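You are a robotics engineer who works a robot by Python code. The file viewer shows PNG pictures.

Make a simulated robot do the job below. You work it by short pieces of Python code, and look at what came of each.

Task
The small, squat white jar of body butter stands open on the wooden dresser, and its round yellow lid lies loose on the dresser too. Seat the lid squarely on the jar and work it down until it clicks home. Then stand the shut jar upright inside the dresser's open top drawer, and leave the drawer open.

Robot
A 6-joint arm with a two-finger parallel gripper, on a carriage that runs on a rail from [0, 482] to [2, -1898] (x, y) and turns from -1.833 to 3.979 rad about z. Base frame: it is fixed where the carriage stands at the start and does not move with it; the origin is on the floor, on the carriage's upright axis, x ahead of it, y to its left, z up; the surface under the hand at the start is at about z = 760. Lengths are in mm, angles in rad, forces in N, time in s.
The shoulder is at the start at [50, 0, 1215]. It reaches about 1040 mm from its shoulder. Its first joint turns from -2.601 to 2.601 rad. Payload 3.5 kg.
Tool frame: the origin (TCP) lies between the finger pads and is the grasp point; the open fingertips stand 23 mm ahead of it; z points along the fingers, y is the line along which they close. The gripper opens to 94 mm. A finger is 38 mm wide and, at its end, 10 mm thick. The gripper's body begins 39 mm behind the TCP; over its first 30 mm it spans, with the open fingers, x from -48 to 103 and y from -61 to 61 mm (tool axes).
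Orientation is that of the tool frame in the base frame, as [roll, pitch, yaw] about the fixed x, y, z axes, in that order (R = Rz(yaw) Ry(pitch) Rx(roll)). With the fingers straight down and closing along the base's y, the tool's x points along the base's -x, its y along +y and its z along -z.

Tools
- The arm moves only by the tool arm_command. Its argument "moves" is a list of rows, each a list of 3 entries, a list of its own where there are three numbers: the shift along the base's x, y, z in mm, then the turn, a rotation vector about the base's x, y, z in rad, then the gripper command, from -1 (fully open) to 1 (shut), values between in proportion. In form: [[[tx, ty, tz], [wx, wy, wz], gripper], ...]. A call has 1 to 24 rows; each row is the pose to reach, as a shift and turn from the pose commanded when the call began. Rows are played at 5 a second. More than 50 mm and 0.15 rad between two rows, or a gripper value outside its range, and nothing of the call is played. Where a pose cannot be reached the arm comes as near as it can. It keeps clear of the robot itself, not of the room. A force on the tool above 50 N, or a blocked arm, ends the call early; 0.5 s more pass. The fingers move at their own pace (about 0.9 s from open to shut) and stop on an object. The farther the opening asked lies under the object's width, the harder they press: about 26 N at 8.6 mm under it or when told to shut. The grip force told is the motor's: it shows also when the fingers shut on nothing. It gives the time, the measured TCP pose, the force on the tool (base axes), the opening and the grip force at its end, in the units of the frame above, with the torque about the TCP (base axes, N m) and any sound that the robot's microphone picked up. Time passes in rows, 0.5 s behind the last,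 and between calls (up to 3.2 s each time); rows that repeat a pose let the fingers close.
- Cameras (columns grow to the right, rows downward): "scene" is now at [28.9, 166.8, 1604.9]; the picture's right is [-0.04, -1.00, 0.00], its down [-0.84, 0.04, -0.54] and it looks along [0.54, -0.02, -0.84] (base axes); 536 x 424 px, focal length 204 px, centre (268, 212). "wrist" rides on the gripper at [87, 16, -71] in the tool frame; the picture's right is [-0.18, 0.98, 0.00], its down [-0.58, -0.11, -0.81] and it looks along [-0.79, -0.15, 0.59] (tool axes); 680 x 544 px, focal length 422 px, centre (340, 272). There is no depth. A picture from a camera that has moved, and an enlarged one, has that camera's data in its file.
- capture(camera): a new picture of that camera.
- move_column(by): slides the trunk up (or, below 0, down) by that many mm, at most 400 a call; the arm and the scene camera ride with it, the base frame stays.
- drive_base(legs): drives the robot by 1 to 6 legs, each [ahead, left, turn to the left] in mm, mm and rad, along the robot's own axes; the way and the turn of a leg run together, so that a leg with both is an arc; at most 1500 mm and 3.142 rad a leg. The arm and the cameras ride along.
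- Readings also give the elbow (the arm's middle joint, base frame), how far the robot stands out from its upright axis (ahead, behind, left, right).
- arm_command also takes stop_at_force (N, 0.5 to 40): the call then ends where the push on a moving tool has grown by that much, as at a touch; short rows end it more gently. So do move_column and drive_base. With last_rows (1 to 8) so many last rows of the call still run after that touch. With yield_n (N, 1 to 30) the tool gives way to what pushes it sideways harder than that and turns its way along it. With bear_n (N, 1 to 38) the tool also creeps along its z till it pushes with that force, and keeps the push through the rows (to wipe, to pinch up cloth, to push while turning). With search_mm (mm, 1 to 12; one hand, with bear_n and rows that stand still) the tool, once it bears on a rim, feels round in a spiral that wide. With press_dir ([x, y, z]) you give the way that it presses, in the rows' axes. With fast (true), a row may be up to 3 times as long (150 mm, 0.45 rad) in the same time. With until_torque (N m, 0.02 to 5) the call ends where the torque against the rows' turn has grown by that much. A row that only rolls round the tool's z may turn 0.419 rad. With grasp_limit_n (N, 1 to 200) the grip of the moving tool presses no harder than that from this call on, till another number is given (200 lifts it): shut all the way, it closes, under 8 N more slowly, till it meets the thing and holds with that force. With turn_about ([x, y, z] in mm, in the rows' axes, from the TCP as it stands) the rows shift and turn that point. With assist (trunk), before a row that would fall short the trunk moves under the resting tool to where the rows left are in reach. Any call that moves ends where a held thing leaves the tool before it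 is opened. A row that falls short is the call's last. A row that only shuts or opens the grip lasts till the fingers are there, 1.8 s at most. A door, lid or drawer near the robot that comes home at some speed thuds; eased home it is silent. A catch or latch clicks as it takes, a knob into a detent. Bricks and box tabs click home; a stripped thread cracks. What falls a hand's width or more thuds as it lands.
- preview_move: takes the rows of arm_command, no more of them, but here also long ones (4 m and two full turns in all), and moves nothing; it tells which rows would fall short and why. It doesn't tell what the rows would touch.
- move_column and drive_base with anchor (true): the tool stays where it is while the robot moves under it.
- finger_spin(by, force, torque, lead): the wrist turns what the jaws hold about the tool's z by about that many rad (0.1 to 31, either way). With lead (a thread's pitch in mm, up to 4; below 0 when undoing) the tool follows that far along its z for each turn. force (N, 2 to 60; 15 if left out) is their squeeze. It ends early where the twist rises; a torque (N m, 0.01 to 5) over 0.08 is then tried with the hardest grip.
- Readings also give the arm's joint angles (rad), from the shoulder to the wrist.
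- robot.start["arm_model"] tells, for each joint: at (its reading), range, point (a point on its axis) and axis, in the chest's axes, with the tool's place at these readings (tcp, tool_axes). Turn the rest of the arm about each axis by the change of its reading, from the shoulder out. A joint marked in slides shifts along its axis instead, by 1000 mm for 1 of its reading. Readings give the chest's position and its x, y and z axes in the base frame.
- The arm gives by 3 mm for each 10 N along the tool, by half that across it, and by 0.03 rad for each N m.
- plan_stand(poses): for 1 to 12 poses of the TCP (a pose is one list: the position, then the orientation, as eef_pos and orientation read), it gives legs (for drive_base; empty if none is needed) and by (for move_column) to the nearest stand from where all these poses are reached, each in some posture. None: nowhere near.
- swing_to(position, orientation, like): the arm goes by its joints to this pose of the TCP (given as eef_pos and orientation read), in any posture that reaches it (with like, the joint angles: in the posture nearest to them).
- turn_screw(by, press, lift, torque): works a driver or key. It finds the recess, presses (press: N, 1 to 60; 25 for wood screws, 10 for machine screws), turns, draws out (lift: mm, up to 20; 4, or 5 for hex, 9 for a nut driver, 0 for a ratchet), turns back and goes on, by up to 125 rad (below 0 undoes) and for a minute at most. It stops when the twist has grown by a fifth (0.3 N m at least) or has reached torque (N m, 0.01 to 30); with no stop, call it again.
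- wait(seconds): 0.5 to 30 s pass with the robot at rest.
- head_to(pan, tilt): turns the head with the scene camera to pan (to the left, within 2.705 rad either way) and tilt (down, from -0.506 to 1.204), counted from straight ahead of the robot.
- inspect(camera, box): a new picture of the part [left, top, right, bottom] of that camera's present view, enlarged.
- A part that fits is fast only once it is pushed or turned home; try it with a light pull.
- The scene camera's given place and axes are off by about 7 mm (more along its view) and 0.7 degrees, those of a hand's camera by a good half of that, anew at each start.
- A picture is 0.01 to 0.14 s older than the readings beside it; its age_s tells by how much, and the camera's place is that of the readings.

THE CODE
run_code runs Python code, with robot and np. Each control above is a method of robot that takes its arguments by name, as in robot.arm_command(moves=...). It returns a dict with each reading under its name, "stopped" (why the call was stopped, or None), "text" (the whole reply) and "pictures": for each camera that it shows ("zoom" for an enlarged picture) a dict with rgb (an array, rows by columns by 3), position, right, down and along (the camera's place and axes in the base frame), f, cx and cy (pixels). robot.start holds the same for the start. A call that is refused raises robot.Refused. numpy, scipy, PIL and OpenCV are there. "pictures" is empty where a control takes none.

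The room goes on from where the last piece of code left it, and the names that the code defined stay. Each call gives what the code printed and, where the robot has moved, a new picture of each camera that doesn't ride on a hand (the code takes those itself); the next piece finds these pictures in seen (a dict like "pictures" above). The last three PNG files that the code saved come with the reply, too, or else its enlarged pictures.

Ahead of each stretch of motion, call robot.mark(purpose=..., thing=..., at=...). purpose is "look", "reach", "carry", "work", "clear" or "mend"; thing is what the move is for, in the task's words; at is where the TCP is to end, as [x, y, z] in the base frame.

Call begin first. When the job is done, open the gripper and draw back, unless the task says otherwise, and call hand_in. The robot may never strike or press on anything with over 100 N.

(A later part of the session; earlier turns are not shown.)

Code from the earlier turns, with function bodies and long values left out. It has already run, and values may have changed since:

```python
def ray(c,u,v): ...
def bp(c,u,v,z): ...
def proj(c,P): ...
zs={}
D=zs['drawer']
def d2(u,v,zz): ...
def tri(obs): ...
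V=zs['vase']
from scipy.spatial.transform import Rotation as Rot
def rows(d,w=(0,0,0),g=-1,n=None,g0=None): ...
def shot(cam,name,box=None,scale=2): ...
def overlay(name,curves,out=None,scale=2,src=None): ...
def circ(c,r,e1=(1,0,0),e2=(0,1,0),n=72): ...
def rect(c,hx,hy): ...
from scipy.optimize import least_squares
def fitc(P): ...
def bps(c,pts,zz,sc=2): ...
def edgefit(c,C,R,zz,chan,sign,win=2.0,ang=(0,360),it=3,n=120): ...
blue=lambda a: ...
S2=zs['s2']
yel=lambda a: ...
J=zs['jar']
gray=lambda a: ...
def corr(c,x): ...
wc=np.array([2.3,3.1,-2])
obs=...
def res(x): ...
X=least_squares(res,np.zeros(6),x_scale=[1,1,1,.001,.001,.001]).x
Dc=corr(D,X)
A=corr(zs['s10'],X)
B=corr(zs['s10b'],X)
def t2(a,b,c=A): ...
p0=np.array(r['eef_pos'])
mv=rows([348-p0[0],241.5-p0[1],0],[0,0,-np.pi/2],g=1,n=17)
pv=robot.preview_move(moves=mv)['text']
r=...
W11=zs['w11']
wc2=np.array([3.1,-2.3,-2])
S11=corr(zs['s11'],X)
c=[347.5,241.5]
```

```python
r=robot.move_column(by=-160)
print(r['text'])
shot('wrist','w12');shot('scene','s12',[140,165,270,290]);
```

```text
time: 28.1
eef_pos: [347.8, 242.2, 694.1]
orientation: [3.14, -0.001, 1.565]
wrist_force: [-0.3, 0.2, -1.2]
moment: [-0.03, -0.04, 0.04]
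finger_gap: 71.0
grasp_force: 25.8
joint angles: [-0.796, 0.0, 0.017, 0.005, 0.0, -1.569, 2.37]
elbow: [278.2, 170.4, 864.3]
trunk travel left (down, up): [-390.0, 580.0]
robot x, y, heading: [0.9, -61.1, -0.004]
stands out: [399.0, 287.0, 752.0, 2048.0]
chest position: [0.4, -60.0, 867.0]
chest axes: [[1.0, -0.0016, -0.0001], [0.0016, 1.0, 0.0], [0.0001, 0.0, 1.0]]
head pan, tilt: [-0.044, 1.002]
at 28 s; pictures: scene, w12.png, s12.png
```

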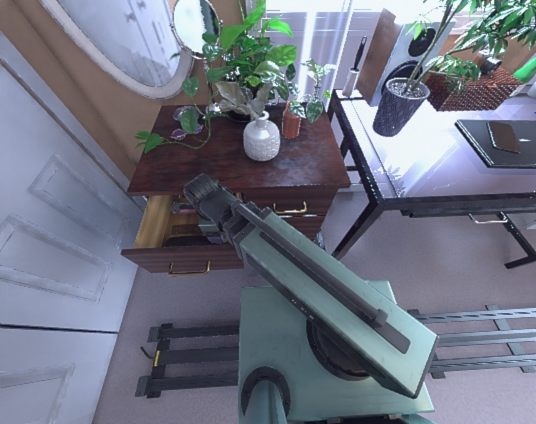

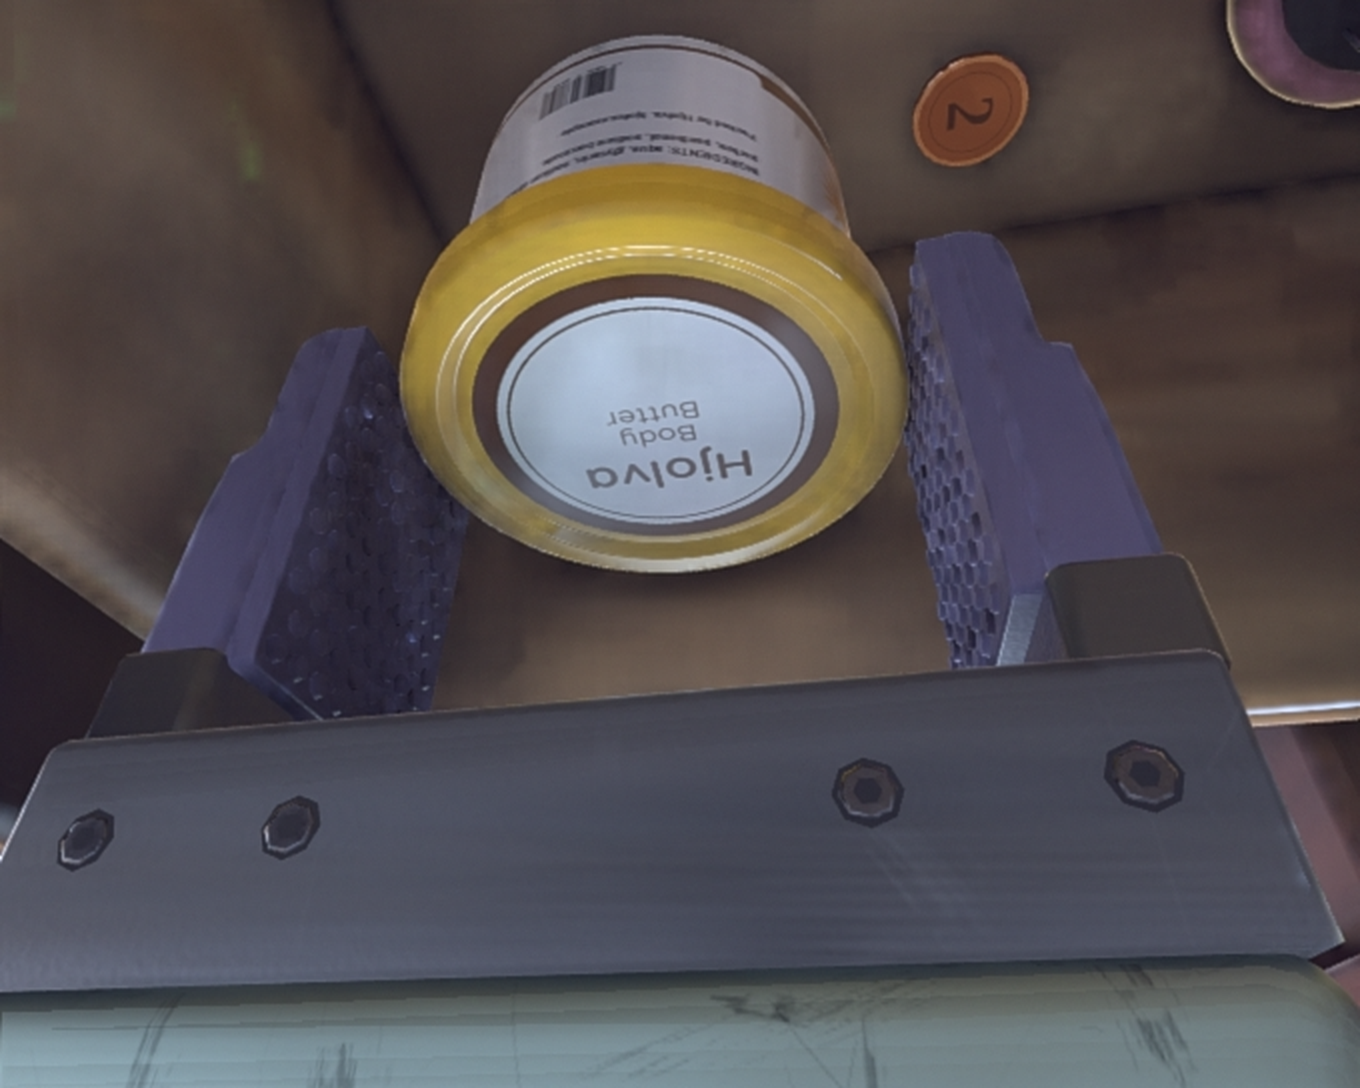

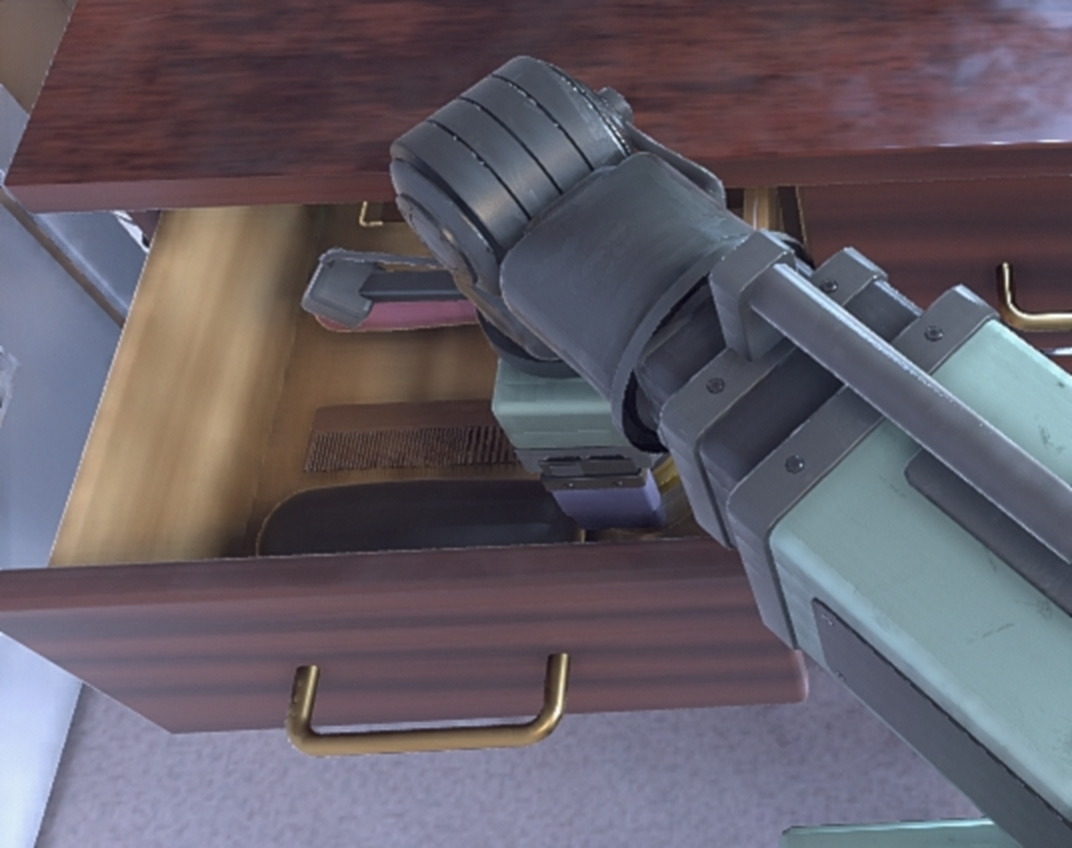

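```python
W12=zs['w12']
for zz in (570,575): print(zz,'coin',bps(W12,[(971,111)],zz)+wc2,'floor edge',bps(W12,[(880,248),(1340,178),(335,15),(440,235)],zz)+wc2)
r=robot.move_column(by=-62,stop_at_force=3.5)
print(r['text'])
shot('wrist','w13');shot('scene','s13',[140,165,270,290]);
```

```text
570 coin [[414.26 217.31 568.  ]] floor edge [[393.66 184.64 568.  ]
 [504.65 183.16 568.  ]
 [281.14 263.51 568.  ]
 [281.25 210.35 568.  ]]
575 coin [[413.04 220.09 573.  ]] floor edge [[392.97 188.26 573.  ]
 [501.12 186.82 573.  ]
 [283.34 265.1  573.  ]
 [283.44 213.31 573.  ]]
time: 32.2
eef_pos: [347.9, 241.2, 638.1]
orientation: [3.14, 0.0, 1.565]
wrist_force: [0.2, 0.5, -1.7]
moment: [-0.02, 0.0, 0.03]
finger_gap: 71.0
grasp_force: 25.2
joint angles: [-0.796, 0.0, 0.017, 0.005, 0.0, -1.569, 2.37]
elbow: [279.5, 173.6, 812.3]
trunk travel left (down, up): [-335.0, 635.0]
robot x, y, heading: [0.9, -61.1, -0.004]
stands out: [399.0, 287.0, 752.0, 2048.0]
chest position: [-0.6, -60.1, 811.0]
chest axes: [[1.0, -0.0016, -0.0001], [0.0016, 1.0, -0.0001], [0.0001, 0.0001, 1.0]]
head pan, tilt: [-0.044, 1.002]
stopped: the force on the tool changed by as much as was asked; the commanded pose is now the measured one
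at 32 s; pictures: scene, w13.png, s13.png
```

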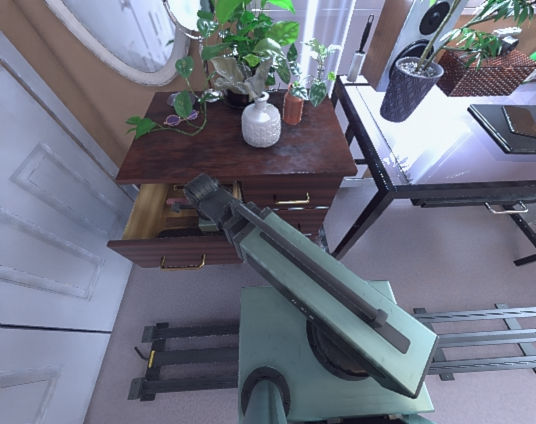

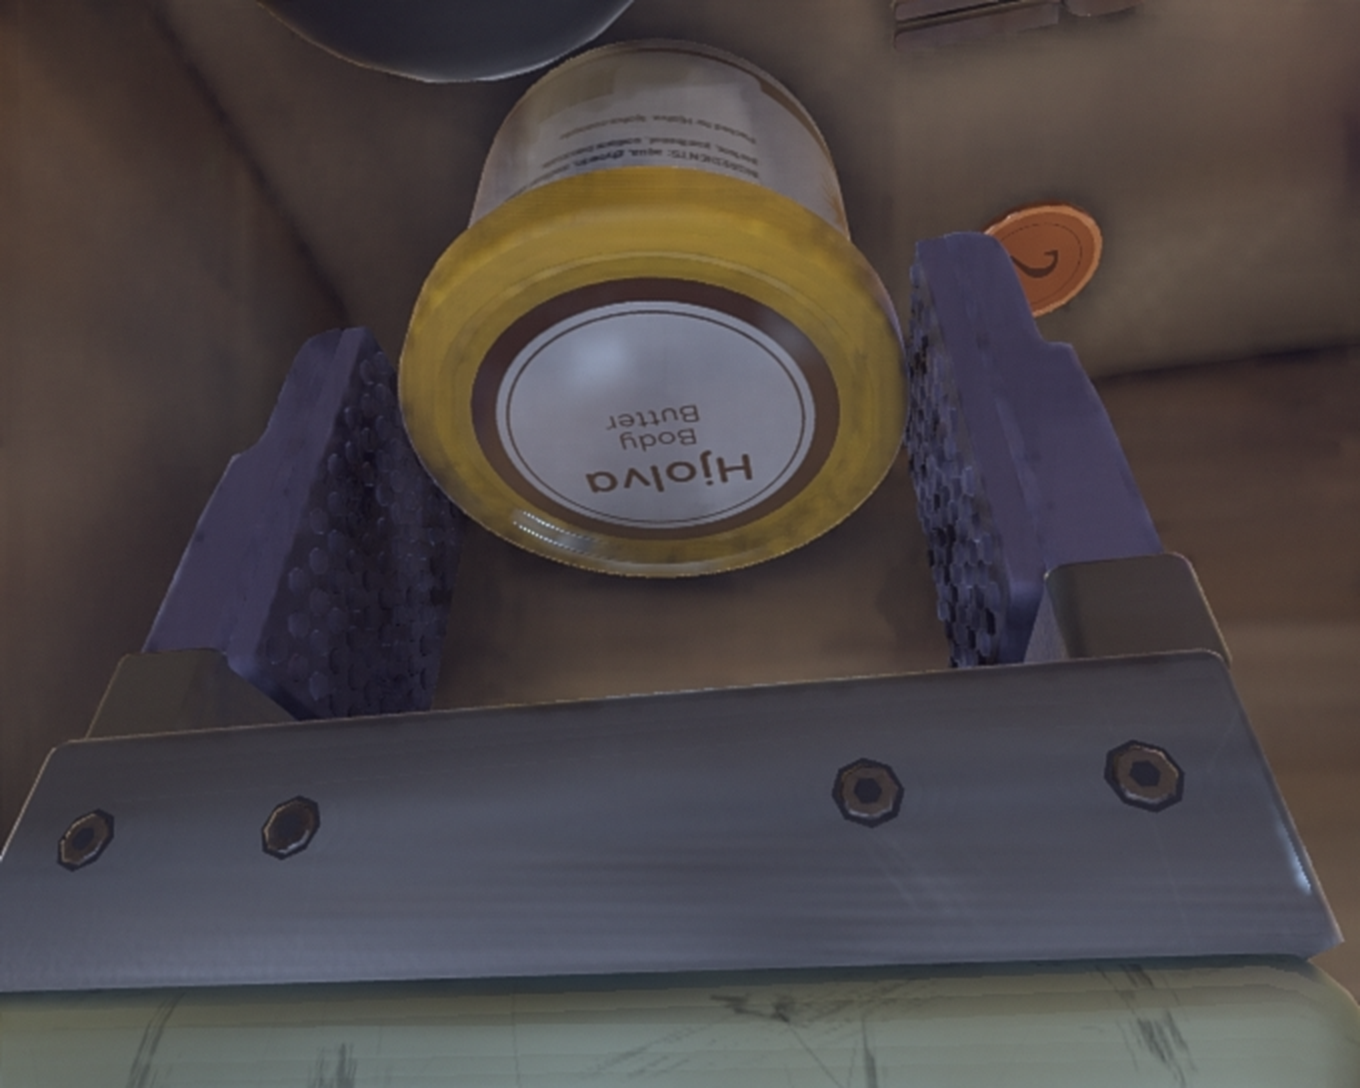

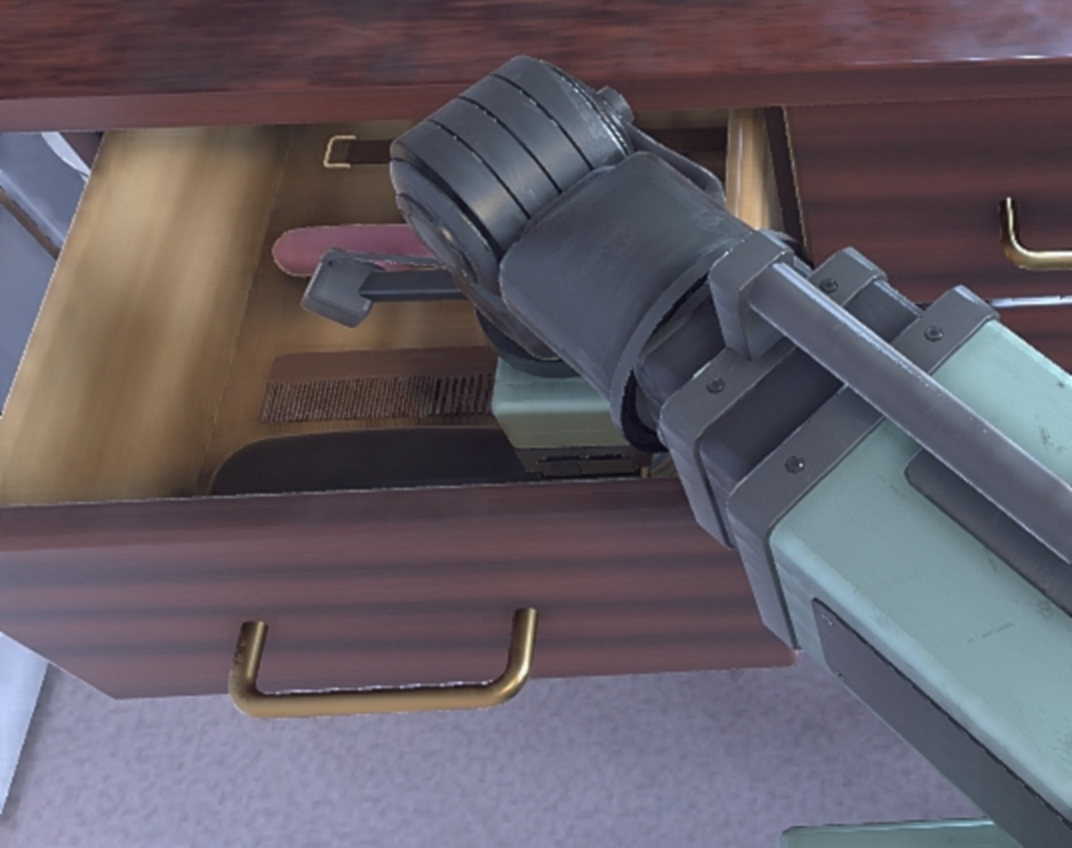

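```python
W13=zs['w13']
print('coin',tri([(W12,971/2,111/2),(W13,1036/2,262/2)]),'jar bottom z',W13['position'][2]-(898.5-760.4)+0.6)
robot.mark(purpose="clear",thing="shut jar of body butter",at=[348,241,868])
r=robot.arm_command(moves=[[[0,0,0],[0,0,0],-0.85]])
print(r['text'])
shot('wrist','w14')
if r['finger_gap']>80 and np.linalg.norm(r['wrist_force'])<3:
    r=robot.move_column(by=230)
    print(r['text'])
    shot('wrist','w15');shot('scene','s15',[150,165,280,290]);
```

```text
coin (array([411.3 , 220.53, 571.27]), [0.5, 0.5]) jar bottom z 570.5
time: 32.9
eef_pos: [347.9, 241.2, 638.5]
orientation: [3.14, -0.001, 1.565]
wrist_force: [-0.6, 0.4, 0.1]
mean force: [0.2, -0.48, -0.73]
moment: [0.01, -0.02, 0.02]
finger_gap: 87.1
grasp_force: 0.0
joint angles: [-0.796, 0.0, 0.017, 0.005, 0.0, -1.569, 2.37]
elbow: [279.5, 173.6, 812.3]
joints allow a turn about the tool's z of: [0.524, -5.236]
trunk travel left (down, up): [-335.0, 635.0]
robot x, y, heading: [0.9, -61.1, -0.004]
stands out: [404.0, 287.0, 752.0, 2048.0]
chest position: [-0.7, -60.1, 811.3]
chest axes: [[1.0, -0.0016, 0.0], [0.0016, 1.0, 0.0], [0.0, 0.0, 1.0]]
head pan, tilt: [-0.044, 1.002]
time: 35.9
eef_pos: [347.1, 242.6, 868.9]
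orientation: [3.14, 0.0, 1.565]
wrist_force: [0.9, -0.2, -0.3]
moment: [0.02, 0.01, -0.01]
finger_gap: 87.1
grasp_force: 0.0
joint angles: [-0.796, 0.0, 0.017, 0.005, 0.0, -1.569, 2.37]
elbow: [276.1, 171.7, 1041.2]
trunk travel left (down, up): [-565.0, 405.0]
robot x, y, heading: [0.9, -61.1, -0.004]
stands out: [404.0, 287.0, 752.0, 2048.0]
chest position: [0.9, -59.8, 1041.2]
chest axes: [[1.0, -0.0016, 0.0], [0.0016, 1.0, 0.0], [0.0, 0.0, 1.0]]
head pan, tilt: [-0.044, 1.002]
at 36 s; pictures: scene, w14.png, w15.png, s15.png
```

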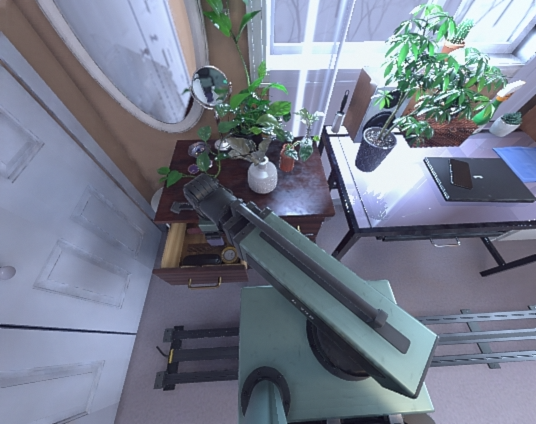

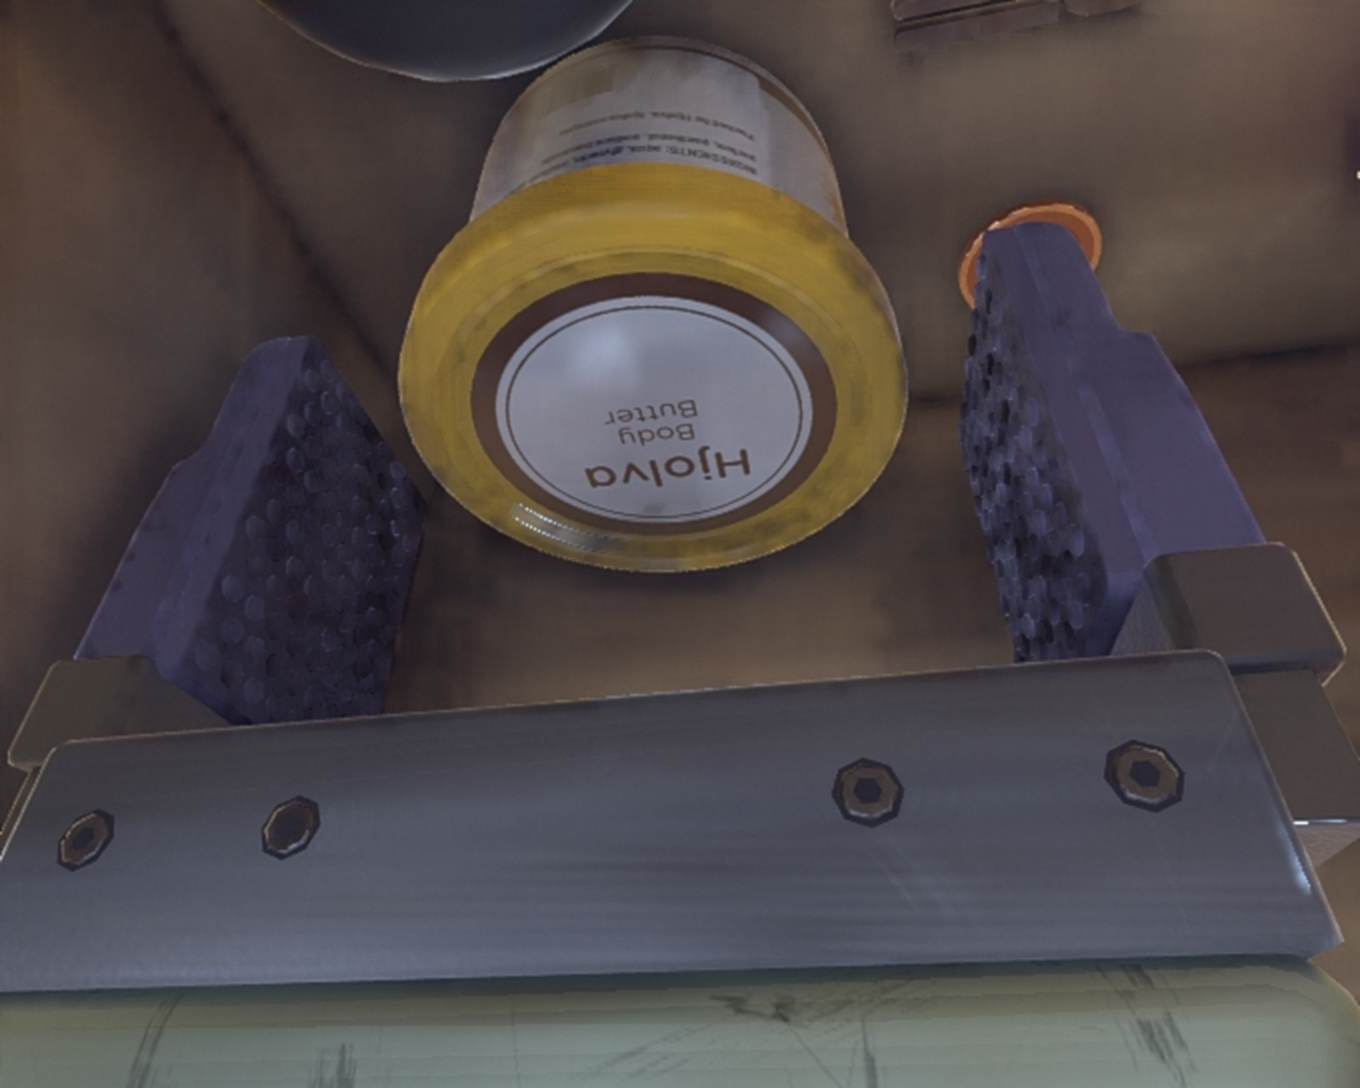

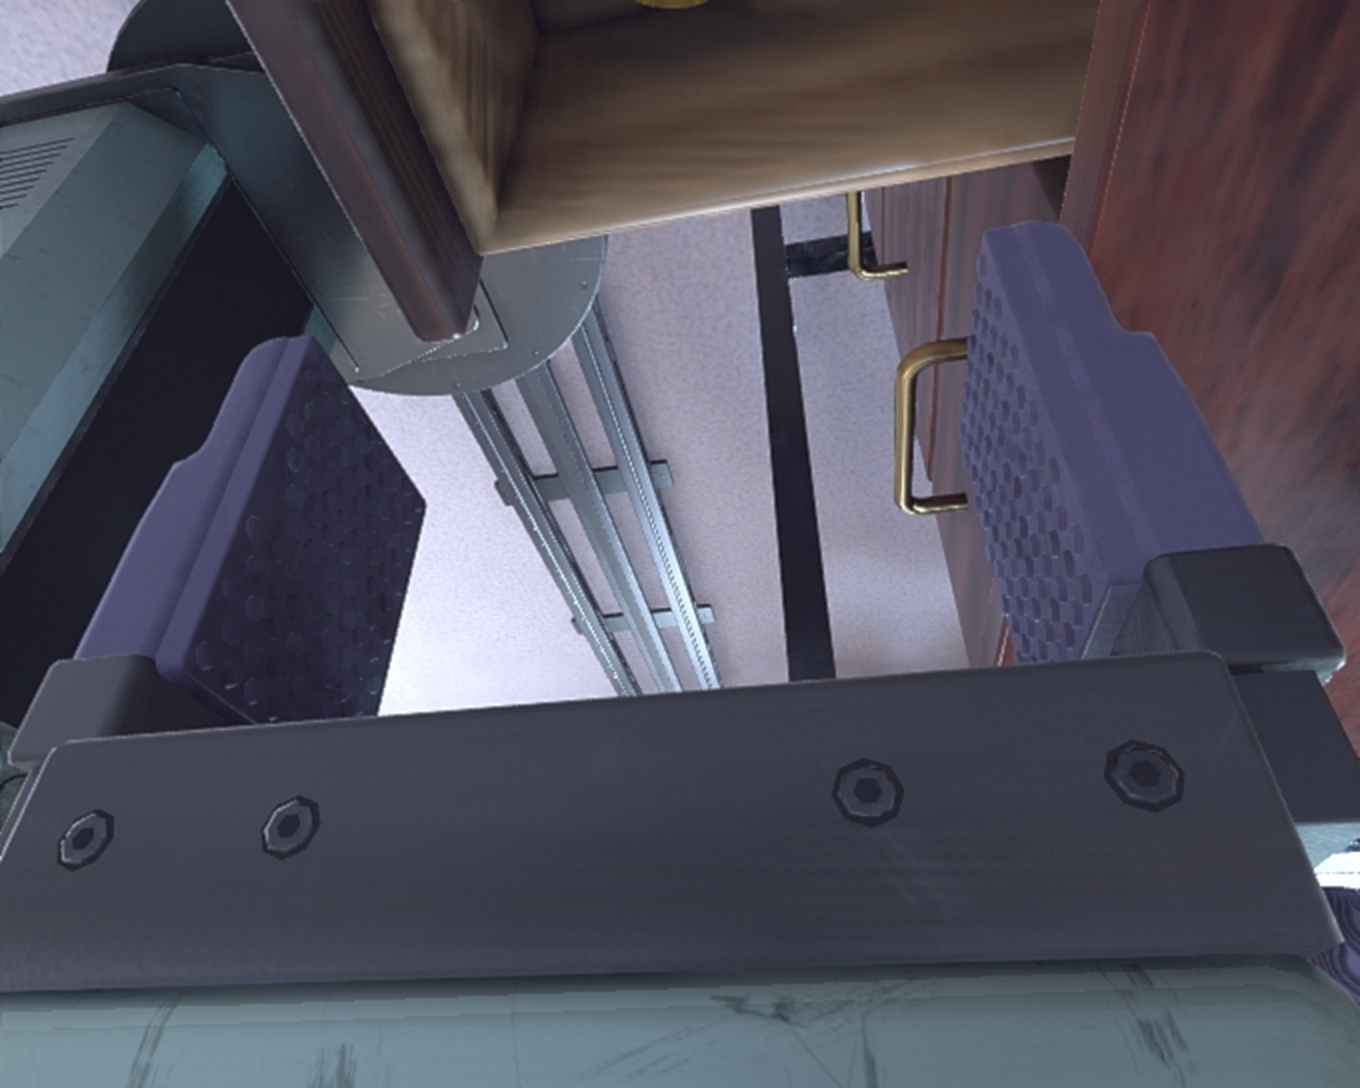

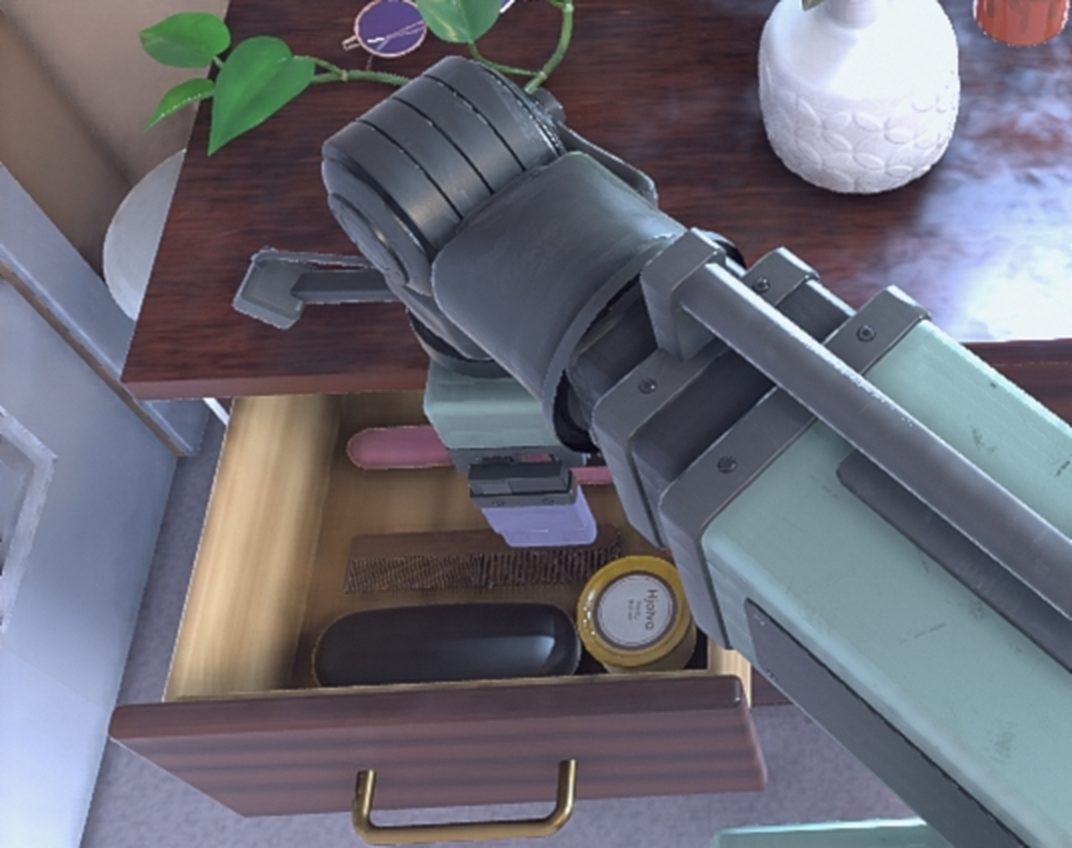

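Request:
hand_in()

```text
Handed in.
```

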